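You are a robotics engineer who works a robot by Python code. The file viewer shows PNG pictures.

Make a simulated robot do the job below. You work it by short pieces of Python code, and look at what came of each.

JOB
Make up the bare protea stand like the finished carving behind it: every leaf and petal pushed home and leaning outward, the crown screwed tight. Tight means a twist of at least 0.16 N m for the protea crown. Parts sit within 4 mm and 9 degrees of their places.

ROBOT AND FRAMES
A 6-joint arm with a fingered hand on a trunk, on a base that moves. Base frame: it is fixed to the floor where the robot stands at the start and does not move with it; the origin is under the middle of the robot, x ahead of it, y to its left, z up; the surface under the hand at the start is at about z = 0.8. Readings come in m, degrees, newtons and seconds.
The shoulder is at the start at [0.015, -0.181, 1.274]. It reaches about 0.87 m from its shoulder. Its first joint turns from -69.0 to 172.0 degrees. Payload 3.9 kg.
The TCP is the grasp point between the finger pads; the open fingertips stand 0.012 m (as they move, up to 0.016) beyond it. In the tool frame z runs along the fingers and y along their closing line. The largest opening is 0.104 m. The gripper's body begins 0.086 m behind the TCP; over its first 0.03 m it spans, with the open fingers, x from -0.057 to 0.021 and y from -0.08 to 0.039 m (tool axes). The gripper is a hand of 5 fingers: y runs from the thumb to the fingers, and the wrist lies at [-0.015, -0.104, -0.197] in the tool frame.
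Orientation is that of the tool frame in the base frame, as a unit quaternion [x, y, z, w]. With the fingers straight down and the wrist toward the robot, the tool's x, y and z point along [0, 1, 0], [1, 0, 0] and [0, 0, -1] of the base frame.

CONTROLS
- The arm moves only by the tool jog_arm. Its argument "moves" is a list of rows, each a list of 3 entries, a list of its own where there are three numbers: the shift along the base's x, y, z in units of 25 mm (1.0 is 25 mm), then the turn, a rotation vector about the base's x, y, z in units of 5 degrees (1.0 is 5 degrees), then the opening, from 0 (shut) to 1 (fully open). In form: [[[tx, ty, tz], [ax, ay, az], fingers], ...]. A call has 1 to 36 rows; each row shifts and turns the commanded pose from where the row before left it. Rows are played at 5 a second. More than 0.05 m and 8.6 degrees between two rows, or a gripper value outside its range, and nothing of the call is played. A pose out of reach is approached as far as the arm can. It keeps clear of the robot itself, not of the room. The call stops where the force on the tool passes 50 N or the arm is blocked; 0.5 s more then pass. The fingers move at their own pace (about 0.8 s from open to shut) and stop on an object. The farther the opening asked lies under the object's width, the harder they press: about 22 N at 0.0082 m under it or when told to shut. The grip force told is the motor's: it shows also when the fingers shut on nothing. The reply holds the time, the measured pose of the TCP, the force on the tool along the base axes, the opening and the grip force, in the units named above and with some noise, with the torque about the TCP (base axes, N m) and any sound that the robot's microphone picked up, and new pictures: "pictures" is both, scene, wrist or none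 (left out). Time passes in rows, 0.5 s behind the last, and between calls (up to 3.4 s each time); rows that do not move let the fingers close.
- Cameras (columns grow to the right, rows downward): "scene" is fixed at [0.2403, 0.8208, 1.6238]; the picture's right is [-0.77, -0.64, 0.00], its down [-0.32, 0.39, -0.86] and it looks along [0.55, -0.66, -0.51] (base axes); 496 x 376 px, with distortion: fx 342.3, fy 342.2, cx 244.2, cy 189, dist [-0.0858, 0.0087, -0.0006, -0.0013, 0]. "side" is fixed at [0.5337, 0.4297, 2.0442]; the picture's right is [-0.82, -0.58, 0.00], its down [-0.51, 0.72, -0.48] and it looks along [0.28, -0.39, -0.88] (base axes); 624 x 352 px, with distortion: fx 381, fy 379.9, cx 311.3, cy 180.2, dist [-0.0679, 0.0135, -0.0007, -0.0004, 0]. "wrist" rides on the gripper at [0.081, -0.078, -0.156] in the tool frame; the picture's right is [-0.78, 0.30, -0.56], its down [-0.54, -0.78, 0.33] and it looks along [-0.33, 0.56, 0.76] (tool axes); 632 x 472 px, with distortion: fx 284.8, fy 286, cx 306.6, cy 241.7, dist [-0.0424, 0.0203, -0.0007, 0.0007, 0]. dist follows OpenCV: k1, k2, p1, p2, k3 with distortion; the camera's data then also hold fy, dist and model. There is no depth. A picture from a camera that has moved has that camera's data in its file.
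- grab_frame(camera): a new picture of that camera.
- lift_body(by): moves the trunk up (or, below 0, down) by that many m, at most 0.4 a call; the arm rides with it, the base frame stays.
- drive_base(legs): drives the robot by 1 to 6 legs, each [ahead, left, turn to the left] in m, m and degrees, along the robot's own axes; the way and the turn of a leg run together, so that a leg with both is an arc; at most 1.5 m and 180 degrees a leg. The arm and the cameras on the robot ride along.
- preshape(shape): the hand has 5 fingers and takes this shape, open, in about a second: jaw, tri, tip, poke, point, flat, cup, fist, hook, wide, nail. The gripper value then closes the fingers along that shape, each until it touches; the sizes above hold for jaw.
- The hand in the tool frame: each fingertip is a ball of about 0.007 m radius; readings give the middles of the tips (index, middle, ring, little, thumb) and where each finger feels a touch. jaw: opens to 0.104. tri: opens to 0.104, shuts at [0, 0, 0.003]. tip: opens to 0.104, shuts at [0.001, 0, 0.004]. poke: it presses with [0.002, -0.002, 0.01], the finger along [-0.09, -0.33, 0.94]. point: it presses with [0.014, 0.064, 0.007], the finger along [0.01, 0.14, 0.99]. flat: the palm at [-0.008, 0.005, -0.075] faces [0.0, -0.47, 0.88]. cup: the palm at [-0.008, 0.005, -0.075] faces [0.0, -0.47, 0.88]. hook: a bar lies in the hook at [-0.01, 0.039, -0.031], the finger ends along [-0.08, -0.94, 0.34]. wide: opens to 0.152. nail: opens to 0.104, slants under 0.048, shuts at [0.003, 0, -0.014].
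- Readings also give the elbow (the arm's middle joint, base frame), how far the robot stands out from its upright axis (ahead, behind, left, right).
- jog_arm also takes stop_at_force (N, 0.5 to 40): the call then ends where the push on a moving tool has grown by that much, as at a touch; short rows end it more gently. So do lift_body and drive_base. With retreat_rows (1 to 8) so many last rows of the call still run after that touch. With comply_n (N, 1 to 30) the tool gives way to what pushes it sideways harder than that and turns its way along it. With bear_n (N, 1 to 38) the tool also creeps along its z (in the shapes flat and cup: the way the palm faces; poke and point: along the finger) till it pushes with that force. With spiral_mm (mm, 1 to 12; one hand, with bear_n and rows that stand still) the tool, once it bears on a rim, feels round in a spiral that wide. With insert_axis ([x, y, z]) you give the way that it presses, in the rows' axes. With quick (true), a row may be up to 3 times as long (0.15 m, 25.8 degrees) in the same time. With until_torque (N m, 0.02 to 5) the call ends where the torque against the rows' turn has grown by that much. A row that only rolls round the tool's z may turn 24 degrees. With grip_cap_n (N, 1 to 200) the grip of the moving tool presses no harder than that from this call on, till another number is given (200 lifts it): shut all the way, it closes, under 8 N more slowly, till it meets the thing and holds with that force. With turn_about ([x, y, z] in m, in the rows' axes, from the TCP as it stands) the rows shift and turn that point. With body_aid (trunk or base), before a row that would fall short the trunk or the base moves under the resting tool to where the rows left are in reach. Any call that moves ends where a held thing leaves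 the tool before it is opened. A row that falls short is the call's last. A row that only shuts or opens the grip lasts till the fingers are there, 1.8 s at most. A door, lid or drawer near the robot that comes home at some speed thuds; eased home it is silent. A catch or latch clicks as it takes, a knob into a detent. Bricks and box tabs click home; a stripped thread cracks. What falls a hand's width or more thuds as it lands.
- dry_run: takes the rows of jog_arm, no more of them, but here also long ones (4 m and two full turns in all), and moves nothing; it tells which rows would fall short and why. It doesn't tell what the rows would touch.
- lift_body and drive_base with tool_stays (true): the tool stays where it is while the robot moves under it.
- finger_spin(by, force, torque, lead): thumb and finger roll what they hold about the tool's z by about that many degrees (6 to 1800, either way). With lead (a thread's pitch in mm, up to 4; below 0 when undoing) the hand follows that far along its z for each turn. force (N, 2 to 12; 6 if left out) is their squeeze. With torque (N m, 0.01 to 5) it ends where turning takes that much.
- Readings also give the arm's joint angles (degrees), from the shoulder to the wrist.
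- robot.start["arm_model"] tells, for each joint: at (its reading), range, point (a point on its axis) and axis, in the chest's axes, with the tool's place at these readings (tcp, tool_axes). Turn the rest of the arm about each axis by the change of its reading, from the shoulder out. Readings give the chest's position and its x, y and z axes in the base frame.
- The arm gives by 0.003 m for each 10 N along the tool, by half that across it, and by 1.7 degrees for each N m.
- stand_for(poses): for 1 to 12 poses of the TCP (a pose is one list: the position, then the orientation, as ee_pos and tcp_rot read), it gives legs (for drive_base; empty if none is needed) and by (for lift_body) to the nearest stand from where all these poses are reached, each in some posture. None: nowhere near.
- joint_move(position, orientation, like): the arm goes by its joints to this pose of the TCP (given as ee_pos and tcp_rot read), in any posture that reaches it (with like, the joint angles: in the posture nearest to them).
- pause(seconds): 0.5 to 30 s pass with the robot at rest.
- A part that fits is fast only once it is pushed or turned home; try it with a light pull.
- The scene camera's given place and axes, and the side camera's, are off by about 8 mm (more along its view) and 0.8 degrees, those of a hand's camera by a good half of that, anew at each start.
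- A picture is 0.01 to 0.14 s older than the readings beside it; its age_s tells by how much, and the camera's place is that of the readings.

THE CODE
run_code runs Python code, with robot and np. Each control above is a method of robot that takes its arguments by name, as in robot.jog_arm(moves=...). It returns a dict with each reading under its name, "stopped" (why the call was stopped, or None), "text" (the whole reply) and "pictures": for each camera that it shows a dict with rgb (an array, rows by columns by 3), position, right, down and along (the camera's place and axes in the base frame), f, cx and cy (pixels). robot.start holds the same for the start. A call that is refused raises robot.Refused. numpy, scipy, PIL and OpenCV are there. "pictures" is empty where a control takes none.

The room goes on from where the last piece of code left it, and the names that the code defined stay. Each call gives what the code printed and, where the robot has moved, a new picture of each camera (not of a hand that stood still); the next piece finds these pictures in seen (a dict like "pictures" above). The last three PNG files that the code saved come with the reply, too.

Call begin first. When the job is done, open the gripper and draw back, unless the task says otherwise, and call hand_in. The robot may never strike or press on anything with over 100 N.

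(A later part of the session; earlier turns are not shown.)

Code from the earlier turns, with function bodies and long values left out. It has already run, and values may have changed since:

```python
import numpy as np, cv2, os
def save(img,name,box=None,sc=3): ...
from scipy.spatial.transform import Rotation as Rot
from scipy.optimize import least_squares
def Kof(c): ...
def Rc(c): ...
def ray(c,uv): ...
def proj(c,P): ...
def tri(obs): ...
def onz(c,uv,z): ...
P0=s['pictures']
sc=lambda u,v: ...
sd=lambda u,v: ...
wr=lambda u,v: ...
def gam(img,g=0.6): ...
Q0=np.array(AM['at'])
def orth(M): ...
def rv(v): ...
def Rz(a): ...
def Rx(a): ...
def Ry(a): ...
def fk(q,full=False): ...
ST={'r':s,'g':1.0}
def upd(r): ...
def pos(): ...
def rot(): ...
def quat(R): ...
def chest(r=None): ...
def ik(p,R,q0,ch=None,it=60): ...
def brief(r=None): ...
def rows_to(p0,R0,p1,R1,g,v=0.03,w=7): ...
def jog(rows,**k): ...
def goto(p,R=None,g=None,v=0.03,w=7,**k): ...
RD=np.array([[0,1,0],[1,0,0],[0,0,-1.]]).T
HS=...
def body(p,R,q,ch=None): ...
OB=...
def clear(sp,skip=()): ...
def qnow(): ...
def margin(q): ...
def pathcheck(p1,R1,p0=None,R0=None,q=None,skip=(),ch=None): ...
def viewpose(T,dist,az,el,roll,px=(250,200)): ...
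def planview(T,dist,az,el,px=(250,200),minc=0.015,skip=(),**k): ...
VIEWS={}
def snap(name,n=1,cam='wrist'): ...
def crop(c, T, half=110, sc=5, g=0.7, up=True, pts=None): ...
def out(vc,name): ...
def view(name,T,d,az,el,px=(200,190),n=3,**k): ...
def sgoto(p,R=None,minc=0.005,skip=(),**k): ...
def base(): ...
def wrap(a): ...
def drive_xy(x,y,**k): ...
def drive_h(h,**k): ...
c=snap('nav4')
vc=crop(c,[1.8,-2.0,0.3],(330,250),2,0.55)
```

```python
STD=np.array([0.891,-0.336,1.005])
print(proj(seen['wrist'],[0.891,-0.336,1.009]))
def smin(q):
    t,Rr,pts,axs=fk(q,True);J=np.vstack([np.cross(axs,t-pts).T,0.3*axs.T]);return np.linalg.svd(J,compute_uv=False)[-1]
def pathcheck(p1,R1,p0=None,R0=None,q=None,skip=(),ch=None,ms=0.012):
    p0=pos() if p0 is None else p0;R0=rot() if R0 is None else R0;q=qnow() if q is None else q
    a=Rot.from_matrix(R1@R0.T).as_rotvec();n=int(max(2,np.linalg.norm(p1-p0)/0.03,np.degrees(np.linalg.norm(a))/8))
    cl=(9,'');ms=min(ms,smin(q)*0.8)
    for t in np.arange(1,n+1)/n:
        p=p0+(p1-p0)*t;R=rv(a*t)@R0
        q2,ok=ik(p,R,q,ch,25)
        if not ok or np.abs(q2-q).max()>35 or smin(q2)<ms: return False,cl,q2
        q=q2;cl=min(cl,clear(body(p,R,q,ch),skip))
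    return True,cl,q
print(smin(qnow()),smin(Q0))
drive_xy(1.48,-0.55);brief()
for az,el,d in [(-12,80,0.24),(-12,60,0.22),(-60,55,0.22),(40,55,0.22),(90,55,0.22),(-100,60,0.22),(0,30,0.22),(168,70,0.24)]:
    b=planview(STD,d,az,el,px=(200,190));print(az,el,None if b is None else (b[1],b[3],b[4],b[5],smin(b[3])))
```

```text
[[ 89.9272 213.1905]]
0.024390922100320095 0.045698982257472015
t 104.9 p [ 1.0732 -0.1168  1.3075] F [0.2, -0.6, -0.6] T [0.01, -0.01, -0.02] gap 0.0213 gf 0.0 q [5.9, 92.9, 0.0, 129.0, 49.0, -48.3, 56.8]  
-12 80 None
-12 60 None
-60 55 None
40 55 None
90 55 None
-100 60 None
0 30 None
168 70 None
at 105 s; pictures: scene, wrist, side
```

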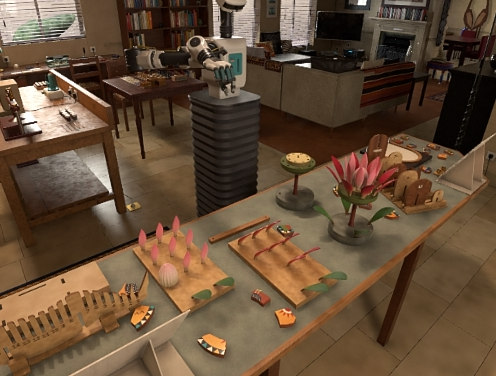

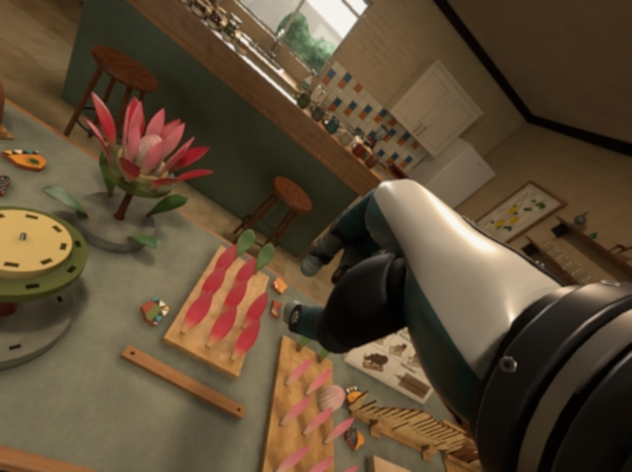

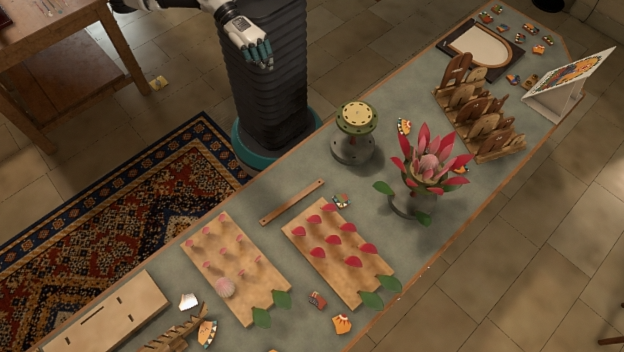

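```python
def fkw(q,ch=None):
    cp,cR=ch or chest();t,R=fk(q);return cR@t+cp,cR@R
def jcheck(q1,q0=None,skip=()):
    q0=qnow() if q0 is None else q0;cl=(9,'')
    for t in np.linspace(0,1,15):
        qq=q0+(q1-q0)*t;p,R=fkw(qq);cl=min(cl,clear(body(p,R,qq),skip))
    return cl
def jmove(p,R,q):
    r=upd(robot.joint_move(position=list(map(float,p)),orientation=quat(R),like=list(map(float,q))))
    if r['stopped']: print('STOPPED',r['stopped'])
    return r
p=np.array([1.0,-0.25,1.27]);R=Rz(168)@RD@Rx(-15)
q,ok=ik(p,R,Q0);print(q,ok,jcheck(q),smin(q))
jmove(p,R,q);brief()
for az,el,d in [(-12,80,0.24),(-12,60,0.22),(-60,55,0.22),(40,55,0.22),(90,55,0.22),(-100,60,0.22),(0,30,0.22),(168,70,0.24)]:
    b=planview(STD,d,az,el,px=(200,190));print(az,el,None if b is None else (b[1],b[3],b[4],b[5],smin(b[3])))
```

```text
[  46.5581   -1.6446    0.      115.8198   -1.6805 -110.9281    0.3707] True (np.float64(0.23010210530878672), 'stand') 0.09309302497278127
Traceback (most recent call last):
  File "code21", line 15, in <module>
    jmove(p,R,q);brief()
    ~~~~~^^^^^^^
  File "code21", line 10, in jmove
    r=upd(robot.joint_move(position=list(map(float,p)),orientation=quat(R),like=list(map(float,q))))
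          ~~~~~~~~~~~~~~~~^^^^^^^^^^^^^^^^^^^^^^^^^^^^^^^^^^^^^^^^^^^^^^^^^^^^^^^^^^^^^^^^^^^^^^^^^
Refused: it found no way there; nothing moved
at 105 s; pictures: scene, wrist, side
```

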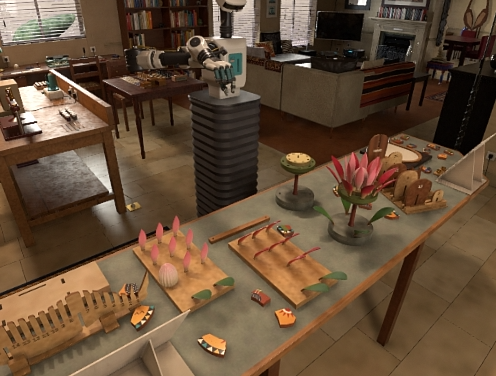

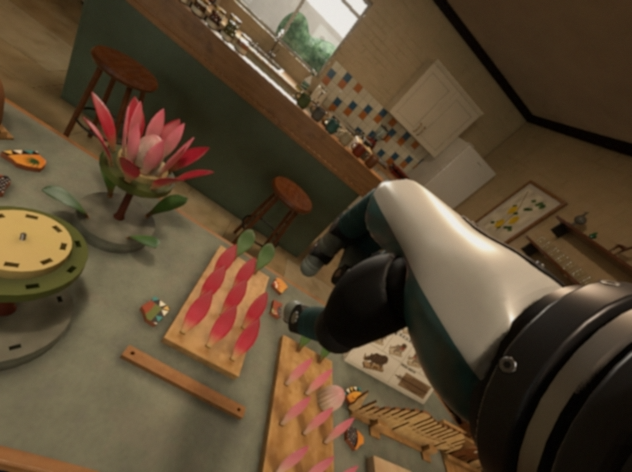

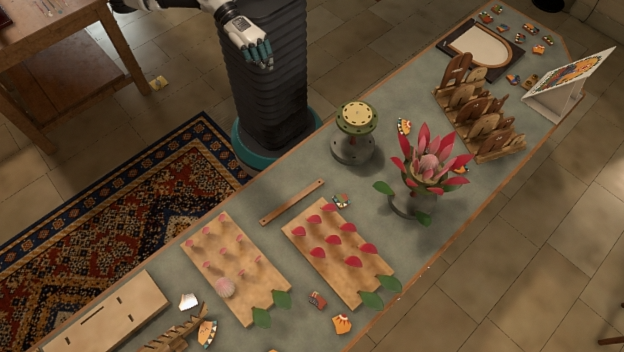

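```python
q0=qnow()
for q1 in [np.array([35,50,0,110,50,-85,35.]),np.array([40,40,0,110,40,-90,25.]),q]:
    print([ (np.round(fkw(q0+(q1-q0)*t)[0],2).tolist(),round(smin(q0+(q1-q0)*t),3)) for t in np.linspace(0,1,5)])
q1=np.array([35,50,0,110,50,-85,35.]);p,R=fkw(q1);print(jcheck(q1))
try: jmove(p,R,q1);brief()
except robot.Refused as e: print(e)
```

```text
[([1.07, -0.12, 1.31], np.float64(0.025)), ([1.07, -0.08, 1.31], np.float64(0.005)), ([1.07, -0.05, 1.31], np.float64(0.018)), ([1.06, -0.05, 1.29], np.float64(0.042)), ([1.04, -0.08, 1.27], np.float64(0.064))]
[([1.07, -0.12, 1.31], np.float64(0.025)), ([1.07, -0.08, 1.32], np.float64(0.001)), ([1.06, -0.05, 1.31], np.float64(0.026)), ([1.04, -0.06, 1.29], np.float64(0.053)), ([1.02, -0.09, 1.28], np.float64(0.077))]
[([1.07, -0.12, 1.31], np.float64(0.025)), ([1.07, -0.08, 1.31], np.float64(0.014)), ([1.05, -0.08, 1.29], np.float64(0.053)), ([1.02, -0.13, 1.26], np.float64(0.081)), ([1.0, -0.25, 1.27], np.float64(0.093))]
(np.float64(0.3085783685726854), 'stand')
t 107.4 p [ 1.0362 -0.0748  1.2701] F [0.1, 0.1, -0.3] T [0.0, 0.03, 0.03] gap 0.0213 gf 0.0 q [-14.6, 116.8, 0.0, 112.7, 63.5, -21.0, 77.3]
at 107 s; pictures: scene, wrist, side
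```

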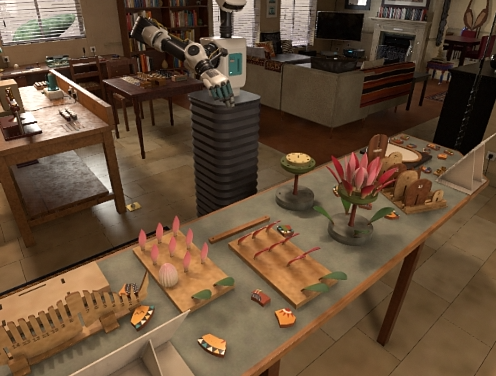

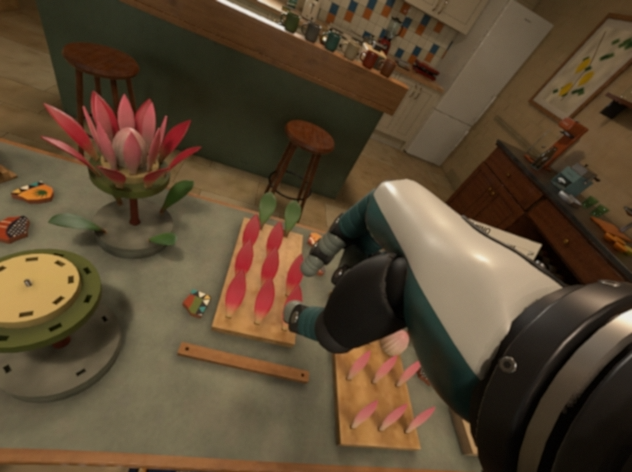

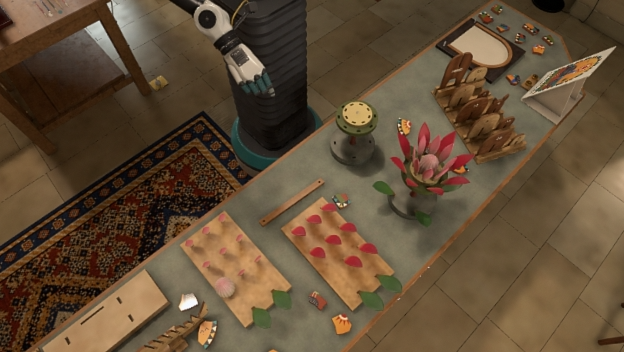

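```python
for q1 in [np.array([45,25,0,100,25,-95,15.]),np.array([50,30,0,90,30,-90,15.]),np.array([55,15,0,100,10,-95,5.]),np.array([60,35,0,70,30,-90,15.])]:
    p,R=fkw(q1);print(p,jcheck(q1),ik(p,R,qnow()))
    d=robot.dry_run(moves=rows_to(pos(),rot(),p,R,0.2));print(d['text'])
    try:
        if jcheck(q1)[0]>0.1: jmove(p,R,q1);brief()
        if qnow()[1]<60: break
    except robot.Refused as e: print(e)
```

```text
[ 0.976  -0.1106  1.2374] (np.float64(0.24510310678789604), 'stand') (array([-33.5386, 136.7555,   0.    , 102.2009,  36.8055,  -8.5101, 111.2731]), True)
every row is in reach
fingertips at the last pose, as now bent (base frame): [[0.96, -0.106, 1.239], [0.994, -0.103, 1.283], [1.004, -0.088, 1.289], [1.01, -0.077, 1.293], [0.994, -0.118, 1.232]]
t 109.0 p [ 0.9763 -0.1102  1.2375] F [0.2, 0.3, 0.3] T [0.05, 0.01, 0.02] gap 0.0213 gf 0.0 q [-32.8, 137.1, 0.0, 103.3, 36.8, -9.6, 111.4]  
[ 0.9649 -0.0597  1.2535] (np.float64(0.24457442378452066), 'stand') (array([-35.189 , 137.5931,   0.    ,  95.1323,  63.8254,  -3.6151,  88.9182]), True)
every row is in reach
fingertips at the last pose, as now bent (base frame): [[0.948, -0.054, 1.253], [0.984, -0.05, 1.296], [0.994, -0.035, 1.301], [1.001, -0.024, 1.304], [0.981, -0.068, 1.246]]
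t 110.2 p [ 0.9647 -0.0589  1.2528] F [-0.7, -0.4, 0.4] T [0.05, -0.03, -0.05] gap 0.0213 gf 0.0 q [-34.7, 137.4, 0.0, 95.8, 58.8, -4.3, 93.5]  
[ 0.9479 -0.1343  1.3295] (np.float64(0.27945380409078285), 'stand') (array([-26.5745, 143.9668,   0.    , 103.1415,  25.1806, -14.5372, 122.1861]), True)
every row is in reach
fingertips at the last pose, as now bent (base frame): [[0.932, -0.13, 1.333], [0.972, -0.135, 1.372], [0.982, -0.121, 1.379], [0.989, -0.111, 1.384], [0.964, -0.14, 1.32]]
t 111.5 p [ 0.949  -0.1344  1.3284] F [0.0, -0.6, 0.1] T [-0.02, 0.02, -0.05] gap 0.0213 gf 0.0 q [-26.2, 144.7, 0.0, 103.9, 25.7, -15.5, 122.2]  
[0.9847 0.0289 1.2555] (np.float64(0.2980550303628423), 'model') (array([-44.1845, 146.171 ,   0.    ,  65.4388, 164.    , -25.6281,   1.8082]), False)
every row is in reach
fingertips at the last pose, as now bent (base frame): [[0.969, 0.038, 1.254], [1.001, 0.041, 1.3], [1.013, 0.054, 1.304], [1.022, 0.064, 1.306], [0.999, 0.018, 1.252]]
t 116.6 p [0.9843 0.028  1.2552] F [-0.6, -0.5, -1.3] T [0.01, -0.02, -0.03] gap 0.0214 gf 0.1 q [60.2, 34.7, 0.0, 71.6, 29.5, -91.5, 15.6]
at 117 s; pictures: scene, wrist, side
```

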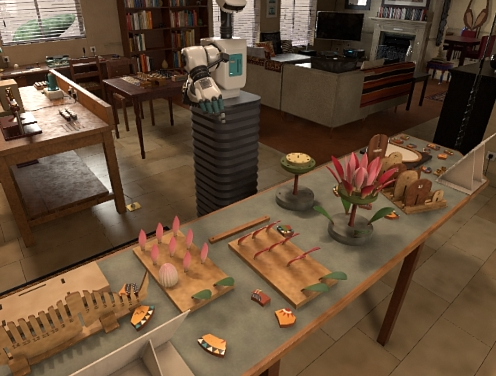

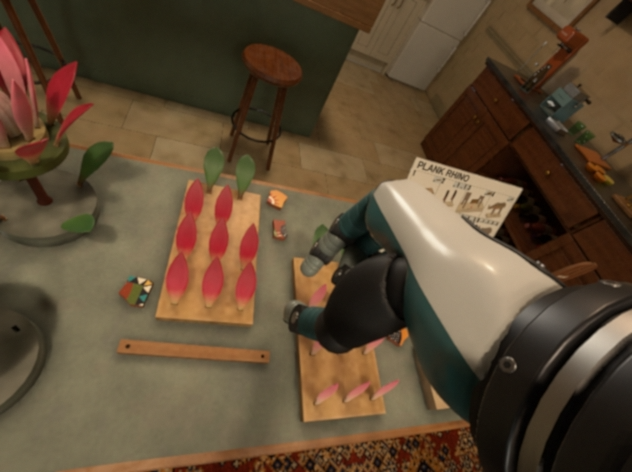

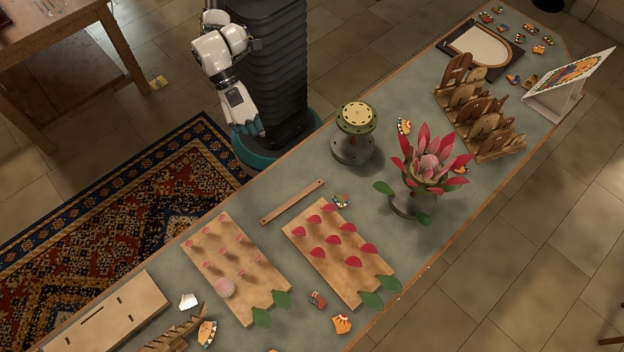

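```python
def planview(T,dist,az,el,px=(250,200),minc=0.015,skip=(),**k):
    best=None
    for roll in range(0,360,15):
        p,R=viewpose(T,dist,az,el,roll,px)
        if clear(np.c_[HS[:,:3]@R.T+p,HS[:,3]],skip)[0]<minc: continue
        ok,cl,q=pathcheck(p,R,skip=skip,**k)
        if ok and cl[0]>minc and margin(q)>3 and q[5]<-15 and q[1]<70 and smin(q)>0.025:
            q0=k.get('q',qnow())
            scv=min(cl[0],0.04)*1000+min(margin(q),20)-0.08*np.abs(q-q0).sum()
            if best is None or scv>best[0]: best=(scv,p,R,q,cl,roll)
    return best
sgoto([1.0,-0.22,1.2],Rz(168)@RD@Rx(-15));brief()
HOME=(pos(),rot())
for az,el,d in [(-12,80,0.24),(-12,60,0.22),(-60,55,0.22),(40,55,0.22),(90,55,0.22),(-100,60,0.22),(0,30,0.22),(168,70,0.24)]:
    b=planview(STD,d,az,el,px=(200,190));print(az,el,None if b is None else (b[1],b[3],b[4],b[5],smin(b[3])))
```

```text
t 118.9 p [ 0.9988 -0.2192  1.2012] F [-1.3, 0.1, 0.3] T [0.04, 0.02, 0.01] gap 0.0214 gf 0.0 q [36.2, 5.1, 0.0, 116.6, 4.9, -101.0, 3.4]  
-12 80 (array([ 0.9004, -0.2471,  1.0776]), array([ 63.3682,  -4.1481,   0.    ,  44.016 ,  -2.5703, -93.012 , -22.1951]), (np.float64(0.027642278516292723), 'stand'), 300, np.float64(0.06376742612842916))
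-12 60 (array([ 0.859 , -0.2807,  1.0873]), array([ 51.2193, -11.3068,   0.    ,  64.9482,  -7.3009, -82.7934, -65.4617]), (np.float64(0.03789261409197177), 'stand'), 255, np.float64(0.107778653686772))
-60 55 (array([ 0.9144, -0.2816,  1.0907]), array([ 48.6367, -18.6843,   0.    ,  60.992 , -42.5679, -86.0116, -18.1354]), (np.float64(0.04193604149452225), 'stand'), 255, np.float64(0.10411442911578292))
40 55 (array([ 0.8333, -0.3224,  1.0907]), array([  56.2877,   -3.5364,    0.    ,   60.1191,   29.5275,  -91.0288, -113.1275]), (np.float64(0.04193604149452225), 'stand'), 255, np.float64(0.0862466861677948))
90 55 None
-100 60 (array([ 0.9251, -0.2901,  1.0921]), array([ 68.6812, -15.9165,   0.    ,  23.6969, -37.8803, -96.1098,  13.337 ]), (np.float64(0.041564982574830336), 'stand'), 240, np.float64(0.03746452636368254))
0 30 (array([ 0.9026, -0.2699,  1.0847]), array([ 24.6648,  -6.5399,   0.    , 100.7905,   8.4311, -62.7075, -67.986 ]), (np.float64(0.03755666105650614), 'stand'), 270, np.float64(0.12942209123428108))
168 70 None
at 119 s; pictures: scene, wrist, side
```

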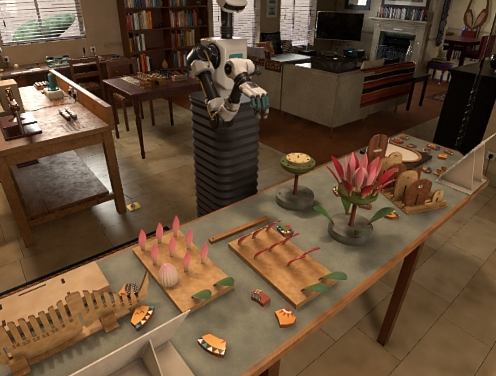

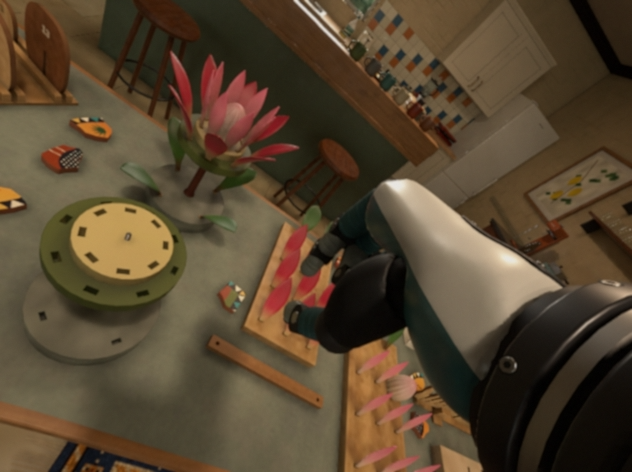

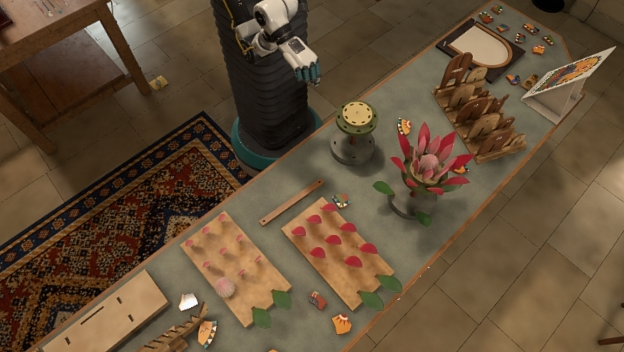

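```python
sgoto([1.05,-0.15,1.23],Rz(168)@RD@Rx(-15))
drive_xy(1.43,-0.67);brief()
snap('s0',3)
n=1
for az,el,d,px in [(-12,82,0.22,(200,190)),(-12,60,0.20,(200,190)),(-70,55,0.21,(200,190)),(-100,65,0.24,(250,120)),(40,55,0.21,(200,190)),(0,30,0.21,(200,190)),(80,60,0.23,(170,280)),(-40,70,0.26,(350,100))]:
    c=view(f's{n}',STD,d,az,el,px)
    if c is not None: n+=1
print(n)
ims=[crop(VIEWS[f's{i}'],STD,105,3)['rgb'] for i in range(1,n)]
while len(ims)<8: ims.append(ims[0]*0)
out(np.vstack([np.hstack(ims[:2]),np.hstack(ims[2:4])]),'a.png');out(np.vstack([np.hstack(ims[4:6]),np.hstack(ims[6:8])]),'b.png')
```

```text
t 122.9 p [ 0.9971 -0.2615  1.2241] F [-0.3, 0.5, 0.6] T [0.05, 0.0, 0.0] gap 0.0214 gf 0.1 q [32.8, 28.7, 0.0, 126.4, 27.1, -103.5, 17.3]  
no view s1
t 127.3 p [ 0.8341 -0.3012  1.0813] F [-0.5, -0.5, -0.2] T [0.02, 0.0, 0.01] gap 0.0214 gf 0.1 q [46.6, -3.0, 0.0, 76.5, 0.4, -89.8, -84.8]  
t 130.0 p [ 0.8988 -0.2821  1.0844] F [0.4, 0.1, -0.3] T [0.03, -0.02, 0.01] gap 0.0214 gf 0.0 q [46.2, -9.5, 0.0, 68.8, -37.9, -91.1, -32.5]  
t 132.0 p [ 0.9292 -0.2776  1.1254] F [0.2, -0.3, -0.7] T [-0.05, -0.01, 0.01] gap 0.0214 gf 0.0 q [71.2, -6.1, 0.0, 25.1, -34.3, -107.6, -23.5]  
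t 136.2 p [ 0.8275 -0.3278  1.0817] F [-0.7, 0.4, -0.7] T [0.04, 0.01, -0.02] gap 0.0214 gf 0.0 q [49.7, 8.1, 0.0, 73.7, 39.5, -98.8, -113.6]  
t 138.5 p [ 0.8814 -0.3333  1.1057] F [0.1, 0.5, -0.7] T [-0.01, 0.01, 0.04] gap 0.0214 gf 0.1 q [20.6, -1.4, 0.0, 112.2, 14.0, -72.6, -111.6]  
no view s6
t 141.4 p [ 0.8771 -0.2549  1.1418] F [-0.2, -0.2, -0.1] T [-0.02, 0.03, 0.05] gap 0.0214 gf 0.0 q [59.8, -9.8, 0.0, 45.9, -42.6, -98.3, -93.8]  
7
at 141 s; pictures: scene, wrist, side, a.png, b.png
```

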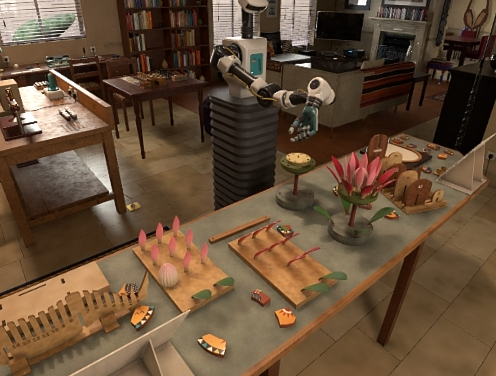

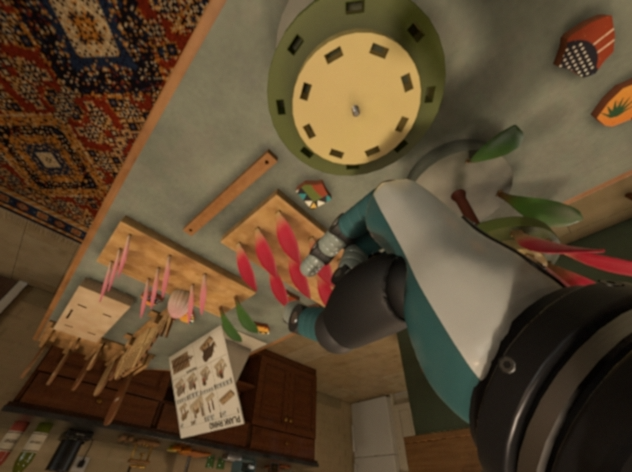

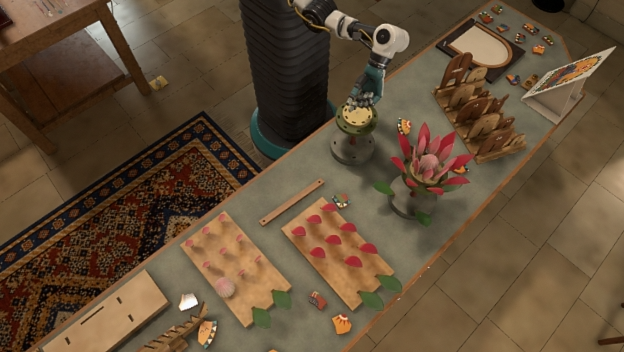

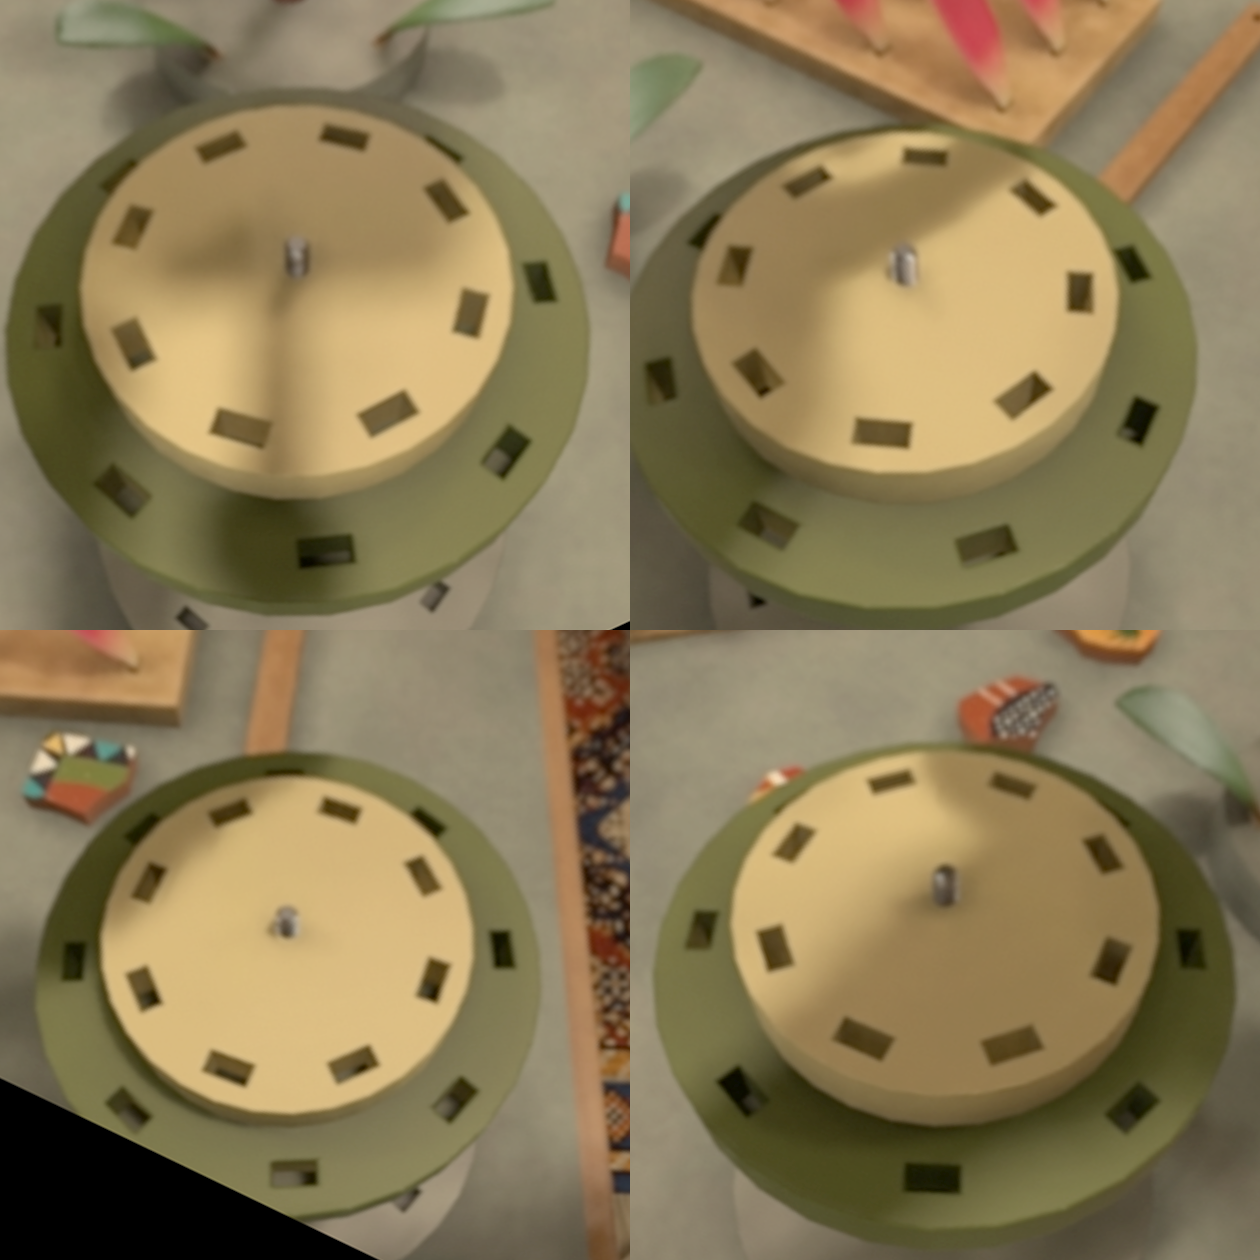

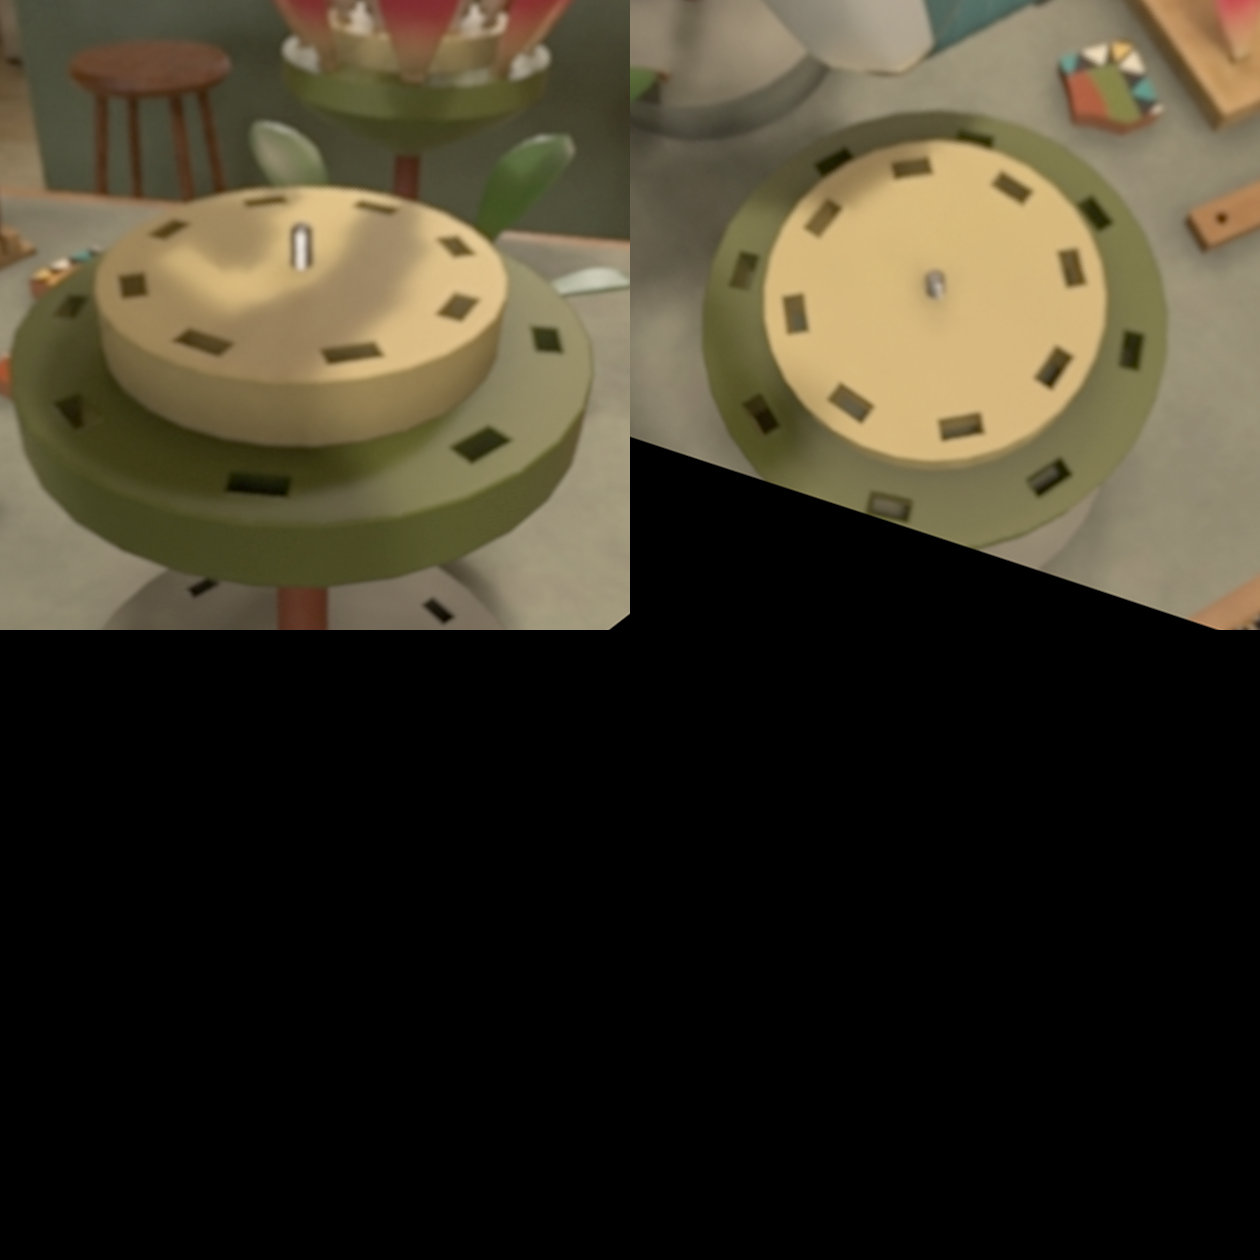

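```python
HE=np.zeros(6)  # hand-eye correction in camera frame
def fix(c,he=None):
    he=HE if he is None else he
    c0=c.get('raw',c);R=Rc(c0);d=dict(c0);R2=R@rv(he[3:])
    d['position']=np.array(c0['position'])+R@he[:3];d['right'],d['down'],d['along']=R2.T;d['raw']=c0;return d
clicks={'s1':((0,0),[(221,146),(345,138),(446,200),(471,312),(388,413),(240,428),(133,343),(133,227)],[(540,282),(506,451),(326,551),(122,490),(48,326)]),
's2':((630,0),[(806,181),(925,156),(1033,197),(1080,292),(1024,395),(882,433),(758,372),(735,265)],[(1137,420),(986,545),(768,526),(661,380)]),
's3':((0,630),[(229,812),(340,810),(423,875),(433,980),(353,1063),(228,1068),(144,989),(149,882)],[(502,948),(454,1099),(294,1173),(129,1108),(73,961)]),
's4':((630,630),[(891,782),(1013,785),(1104,853),(1111,961),(1011,1045),(863,1039),(775,948),(795,843)],[(1191,948),(1133,1108),(932,1179),(743,1092),(701,930)]),
's5':((0,0),[(268,201),(377,207),(456,246),(459,307),(352,353),(203,343),(133,285),(169,229)],[(547,339),(481,444),(258,484)]),
's6':((630,0),[(911,168),(1012,187),(1072,267),(1053,367),(961,426),(851,403),(795,314),(823,217)],[(1131,349),(1048,477),(889,506),(761,413),(744,270)])}
OBS=[]
for k,(o,inn,outr) in clicks.items():
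    vc=crop(VIEWS[k],STD,105,3)
    for ring,L,z in ((0,inn,1.003),(1,outr,0.988)):
        W=np.array([onz(vc,np.array(uv)-o,z) for uv in L])
        if ring==0: cen=W.mean(0)
        an=np.degrees(np.arctan2(W[:,1]-cen[1],W[:,0]-cen[0]))
        print(k,ring,cen,np.round(an%45,1),np.round(np.hypot(*(W-cen)[:,:2].T),4))
        for w,a in zip(W,an): OBS.append([k,ring,a,proj(VIEWS[k],w)[0]])
```

```text
s1 0 [ 0.876  -0.3369  1.003 ] [14.6 14.6 14.9 14.9 14.8 14.9 14.6 14.9] [0.0443 0.0436 0.0438 0.0439 0.0439 0.044  0.0439 0.0438]
s1 1 [ 0.876  -0.3369  1.003 ] [35.8 36.3 37.3 38.1 38.5] [0.0646 0.0656 0.0663 0.0659 0.0653]
s2 0 [ 0.8771 -0.3273  1.003 ] [15.1 14.7 14.9 14.5 14.7 15.  14.9 14.7] [0.0445 0.0443 0.0441 0.044  0.0443 0.0442 0.0439 0.0441]
s2 1 [ 0.8771 -0.3273  1.003 ] [35.7 36.9 38.5 39. ] [0.0657 0.067  0.0669 0.0654]
s3 0 [ 0.8842 -0.3291  1.003 ] [15.4 14.7 14.9 14.8 15.2 15.1 15.3 14.8] [0.0437 0.0433 0.0434 0.0434 0.0432 0.0434 0.0433 0.0435]
s3 1 [ 0.8842 -0.3291  1.003 ] [36.6 36.5 37.5 38.  38.4] [0.0642 0.0649 0.0654 0.0648 0.0647]
s4 0 [ 0.8789 -0.346   1.003 ] [15.1 14.8 15.  14.5 14.4 15.  15.  14.8] [0.0445 0.0449 0.0448 0.0444 0.0445 0.0446 0.0444 0.0444]
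s4 1 [ 0.8789 -0.346   1.003 ] [35.6 36.  37.4 38.9 39. ] [0.0655 0.0672 0.0678 0.067  0.066 ]
s5 0 [ 0.86   -0.3394  1.003 ] [14.2 14.7 14.8 14.4 14.9 15.3 14.5 14.5] [0.0466 0.0465 0.046  0.0465 0.0466 0.0467 0.0464 0.0469]
s5 1 [ 0.86   -0.3394  1.003 ] [32.2 34.4 38.1] [0.0682 0.0725 0.0735]
s6 0 [ 0.8822 -0.3326  1.003 ] [15.1 14.8 14.8 14.7 15.  15.1 15.  14.6] [0.0431 0.0433 0.0433 0.0431 0.0431 0.0432 0.0433 0.0434]
s6 1 [ 0.8822 -0.3326  1.003 ] [36.6 36.6 37.5 37.6 38. ] [0.064  0.0647 0.0649 0.0644 0.0643]
at 141 s; pictures: none, as the robot has not moved
```

```python
from scipy.ndimage import map_coordinates, gaussian_filter
from scipy.optimize import minimize
def U(a): return np.array([np.cos(np.radians(a)),np.sin(np.radians(a)),0.])
SP=np.array([0.891,-0.336,1.02,1.0,0.041,0.061,14.8]) # x,y,zin,zout,rin,rout,phi
def slot(ring,i,sp=None):
    sp=SP if sp is None else sp;a=sp[6]+45*i+22.5*ring
    return np.array([sp[0],sp[1],sp[2+ring]])+sp[4+ring]*U(a),a
OB2=[(k,r,int(round((a-14.8-22.5*r)/45))%8,uv) for k,r,a,uv in OBS]
def BA(OB2,pp=0.0003,pr=0.001):
    ks=sorted(set(o[0] for o in OB2))
    def res(x):
        sp=x[:7];he=x[7:13];cs={k:fix(VIEWS[k],he+x[13+6*j:19+6*j]) for j,k in enumerate(ks)}
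        e=[(proj(cs[k],slot(r,i,sp)[0])[0]-uv)/0.25 for k,r,i,uv in OB2]
        return np.r_[np.concatenate(e),he[:3]/0.005,he[3:]/0.008,(x[13:].reshape(-1,6)/np.array([pp]*3+[pr]*3)).ravel()]
    so=least_squares(res,np.r_[SP,HE,np.zeros(6*len(ks))],x_scale=0.001)
    e=so.fun[:2*len(OB2)]*0.25;cov=np.linalg.inv(so.jac.T@so.jac)
    print('rms',e.std(),'\nSP',so.x[:7],'\nHE',so.x[7:10]*1000,np.degrees(so.x[10:13]),'\nsd',np.sqrt(np.diag(cov))[:13]*1000)
    print(np.round(so.x[13:].reshape(-1,6)*np.array([1000]*3+[57.3]*3),2))
    return so.x
x=BA(OB2);SP=x[:7].copy();HE=x[7:13].copy()
def gray(c): return np.log(c['rgb'].astype(float).sum(2)/3+8)
def rectscore(c,G,P,a,L,W,d=0.0005):
    u=U(a);t=U(a+90);ts=np.linspace(-1,1,9)*0.75;us=np.linspace(-1,1,5)*0.6
    pts=[];nr=[]
    for sg in (-1,1):
        pts+= [P+sg*u*W/2+t*L/2*q for q in ts];nr+=[sg*u]*9
        pts+= [P+sg*t*L/2+u*W/2*q for q in us];nr+=[sg*t]*5
    pts=np.array(pts);nr=np.array(nr)
    a1=proj(c,pts+nr*d);a0=proj(c,pts-nr*d)
    v=map_coordinates(G,a1.T[::-1],order=3,prefilter=False)-map_coordinates(G,a0.T[::-1],order=3,prefilter=False)
    return v.mean()
def lin(c): return (c['rgb'].astype(float).sum(2)/3)
def fitslot(c,P,a,L=0.0112,W=0.0056,free=False,rng=0.0):
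    G=lin(c)
    x0=np.zeros(4 if free else 2)
    f=lambda x:-rectscore(c,G,P+np.r_[x[:2],0]/1000,a,L+(x[2]/1000 if free else 0),W+(x[3]/1000 if free else 0))
    if rng:
        g=np.arange(-rng,rng+.01,0.6);x0[:2]=min(((f(np.r_[i,j,0,0]),i,j) for i in g for j in g))[1:]
    so=minimize(f,x0,method='Nelder-Mead',options=dict(xatol=0.01,fatol=0.01,initial_simplex=np.vstack([x0,x0+0.4*np.eye(len(x0))])))
    return so.x,-so.fun
sz=[]
for k,r,i,uv in OB2:
    if k in('s1','s3','s6'):
        P,a=slot(r,i);xx,scv=fitslot(fix(VIEWS[k]),P,a,free=True);sz.append(np.r_[r,xx])
sz=np.array(sz)
for r in (0,1): print(r,np.median(sz[sz[:,0]==r],0),sz[sz[:,0]==r].std(0))
```

```text
rms 0.20110719967041324 
SP [ 0.8853 -0.335   1.0171  1.0002  0.0419  0.0627 14.7933] 
HE [ 1.4804  4.3603 -5.6142] [-0.0334 -0.3795 -0.1384] 
sd [  0.2286   0.2361   0.6285   0.6888   0.2047   0.3028 128.3261   0.4301   0.4276   0.7735   1.6336   1.7099   1.5521]
[[ 0.17 -0.23 -0.41  0.02  0.02  0.01]
 [ 0.3   0.4  -0.11 -0.05  0.    0.  ]
 [ 0.17 -0.18  0.03  0.01 -0.01  0.04]
 [-0.17  0.17  0.6  -0.04 -0.01  0.03]
 [-0.25  0.   -0.08  0.03 -0.   -0.02]
 [-0.21 -0.14 -0.06  0.03 -0.01 -0.07]]
0 [ 0.     -0.0022  0.0514  0.8715  0.4801] [0.     0.3319 0.1575 0.1416 0.1893]
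1 [ 1.     -0.1257 -0.0614  1.3289  0.93  ] [0.     0.3186 0.2546 0.2455 0.3965]
at 141 s; pictures: none, as the robot has not moved
```

```python
STD=np.array([SP[0],SP[1],1.012]);OB['stand']=(SP[0],SP[1],0.08,1.035)
sgoto([1.0,-0.25,1.2],Rz(168)@RD@Rx(-15));brief();snap('s7',3)
n=8
FOOT=np.array([SP[0],SP[1],0.84])
for T,az,el,d,px in [(STD,10,70,0.26,(120,300)),(STD,30,60,0.3,(250,100)),(STD,-30,50,0.36,(150,150)),(FOOT,-12,45,0.36,(200,190)),(FOOT,40,40,0.33,(200,190)),(FOOT,-60,40,0.33,(200,190))]:
    c=view(f's{n}',T,d,az,el,px)
    if c is not None: n+=1
print(n)
ims=[crop(fix(VIEWS[f's{i}']),FOOT,105,3)['rgb'] for i in range(n-3,n)]+[crop(fix(VIEWS['s7']),FOOT,105,3)['rgb']]
out(np.vstack([np.hstack(ims[:2]),np.hstack(ims[2:4])]),'a.png')
```

```text
Traceback (most recent call last):
  File "code28", line 3, in <module>
    sgoto([1.0,-0.25,1.2],Rz(168)@RD@Rx(-15));brief();snap('s7',3)
    ~~~~~^^^^^^^^^^^^^^^^^^^^^^^^^^^^^^^^^^^^
  File "code10", line 5, in sgoto
    if not ok or cl[0]<minc: raise RuntimeError(f'path bad {ok} {cl} {q}')
                             ^^^^^^^^^^^^^^^^^^^^^^^^^^^^^^^^^^^^^^^^^^^^^
RuntimeError: path bad False (np.float64(0.07665207851763879), 'stand') [  49.7375    6.009     0.       92.907    -0.8683 -115.      -45.1064]
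at 141 s; pictures: none, as the robot has not moved
```

```python
def okq(q,mm=3,ms=0.03): return margin(q)>mm and q[5]<-12 and -12<q[1]<68 and smin(q)>ms
def iks(p,R,ch=None,mm=3,ms=0.03):
    res=[]
    for q7 in (0,-110,110):
        q,ok=ik(p,R,np.array([40,20,0,85,10,-80,q7*1.]),ch,40)
        if ok and okq(q,mm,ms) and not any(np.abs(q-x).max()<3 for x in res): res.append(q)
    return res
EXTRA=[np.zeros((0,4))]   # held part spheres in tool frame
def jpath(q0,q1,skip=(),ch=None):
    n=int(max(2,np.abs(q1-q0).max()/4));P=[];cl=(9,'')
    for t in np.arange(0,n+1)/n:
        qq=q0+(q1-q0)*t;p,R=fkw(qq,ch);P.append((p,R))
        if smin(qq)<min(0.02,0.8*smin(q0)): return None,(-1,'sing')
        if t>0:
            sp=body(p,R,qq,ch)
            if len(EXTRA[0]): sp=np.vstack([sp,np.c_[EXTRA[0][:,:3]@R.T+p,EXTRA[0][:,3]]])
            cl=min(cl,clear(sp,skip))
    return P,cl
def exec_path(P,p1,R1,g=None,v=0.03,w=7):
    g=ST['g'] if g is None else g
    e0=pos()-P[0][0];a0=Rot.from_matrix(rot()@P[0][1].T).as_rotvec()
    e1=p1-P[-1][0];a1=Rot.from_matrix(R1@P[-1][1].T).as_rotvec()
    n=len(P)-1;W=[(p+e0*(1-i/n)+e1*i/n,rv(a0*(1-i/n)+a1*i/n)@R) for i,(p,R) in enumerate(P)]
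    rows=[];last=W[0]
    for i in range(1,n+1):
        if i<n and np.linalg.norm(W[i+1][0]-last[0])<v and np.degrees(Rot.from_matrix(W[i+1][1]@last[1].T).magnitude())<w: continue
        rows+=rows_to(last[0],last[1],W[i][0],W[i][1],g,v,w);last=W[i]
    return jog(rows)
def plan(p,R,minc=0.015,skip=(),q1=None):
    q0=qnow();c0=clear(body(pos(),rot(),q0),skip)[0];minc=min(minc,c0-0.003)
    cands=[q1] if q1 is not None else sorted(iks(p,R),key=lambda q:np.abs(q-q0).sum())
    for q in cands:
        P,cl=jpath(q0,q,skip)
        if P and cl[0]>minc: return P
        for up0,up1 in [(0,0.05),(0.05,0),(0.05,0.05),(0.1,0.1),(0,0.1),(0.1,0),(0.15,0.15)]:
            qa,oa=ik(pos()+[0,0,up0],rot(),q0);qb,ob=ik(p+[0,0,up1],R,q)
            if not(oa and ob): continue
            segs=[jpath(a,b,skip) for a,b in ((q0,qa),(qa,qb),(qb,q)) if np.abs(a-b).max()>1.5]
            if all(P and cl[0]>minc for P,cl in segs): return sum([P[(1 if j else 0):] for j,(P,cl) in enumerate(segs)],[])
    return None
def travel(p,R,minc=0.015,skip=(),q1=None,**k):
    p=np.array(p,float);P=plan(p,R,minc,skip,q1)
    if P is None: raise RuntimeError('no plan')
    r=exec_path(P,p,R,**k)
    if r['stopped']: raise RuntimeError('stopped')
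    return r
def view(name,T,d,az,el,px=(200,190),n=3,minc=0.015,skip=(),rolls=range(0,360,15)):
    c=[]
    for roll in rolls:
        p,R=viewpose(T,d,az,el,roll,px)
        if clear(np.c_[HS[:,:3]@R.T+p,HS[:,3]],skip)[0]<minc: continue
        for q in iks(p,R):
            cl=clear(body(p,R,q),skip)
            if cl[0]>minc: c.append((min(cl[0],0.04)*1000+min(margin(q),20)-0.06*np.abs(q-qnow()).sum(),p,R,q))
    for _,p,R,q in sorted(c,key=lambda t:-t[0]):
        P=plan(p,R,minc,skip,q)
        if P:
            exec_path(P,p,R);upd(robot.pause(seconds=0.5));brief();return fix(snap(name,n))
    print('no view',name,len(c));return None
travel([1.0,-0.25,1.17],Rz(168)@RD@Rx(-15));brief();snap('s7',3)
n=8
FOOT=np.array([SP[0],SP[1],0.84])
for T,az,el,d,px in [(STD,10,70,0.26,(120,300)),(STD,30,60,0.3,(250,100)),(STD,-30,50,0.36,(150,150)),(FOOT,-12,45,0.36,(200,190)),(FOOT,40,40,0.33,(200,190)),(FOOT,-60,40,0.33,(200,190))]:
    c=view(f's{n}',T,d,az,el,px)
    if c is not None: n+=1
print(n)
ims=[crop(fix(VIEWS[f's{i}']),FOOT,105,3)['rgb'] for i in range(n-3,n)]+[crop(fix(VIEWS['s7']),FOOT,105,3)['rgb']]
out(np.vstack([np.hstack(ims[:2]),np.hstack(ims[2:4])]),'a.png')
```

```text
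t 147.0 p [ 1.0017 -0.2498  1.1669] F [0.4, 0.0, 0.1] T [0.0, -0.02, -0.04] gap 0.0214 gf 0.1 q [21.6, 32.7, 0.0, 126.5, 26.9, -91.8, 18.7]  
t 149.3 p [ 0.9268 -0.2284  1.095 ] F [-0.2, 0.2, 0.1] T [0.04, 0.01, -0.03] gap 0.0214 gf 0.1 q [31.7, 16.3, 0.0, 99.9, 8.5, -89.5, 27.4]  
t 155.2 p [ 1.029  -0.3809  1.1224] F [-0.4, -0.6, -0.1] T [0.0, 0.01, 0.01] gap 0.0214 gf 0.1 q [17.2, 39.7, 0.0, 122.5, 75.1, -98.1, 118.1]  
t 163.3 p [ 0.9884 -0.2992  1.228 ] F [-0.1, 0.6, 0.0] T [-0.01, 0.01, 0.03] gap 0.0214 gf 0.1 q [40.4, -13.2, 0.0, 116.1, -33.1, -103.0, -54.9]  
t 167.6 p [ 1.0371 -0.2727  0.973 ] F [0.1, 0.5, 1.0] T [0.03, 0.03, 0.03] gap 0.0214 gf 0.1 q [-2.3, 17.9, 0.0, 119.2, 9.2, -66.8, -0.4]  
t 172.5 p [ 1.0257 -0.2196  0.8733] F [-0.3, 0.5, -0.5] T [0.0, 0.01, 0.02] gap 0.0214 gf 0.1 q [15.2, 36.1, 0.0, 68.6, 78.6, -64.5, 5.8]  
no view s13 0
13
at 173 s; pictures: scene, wrist, side, a.png
```

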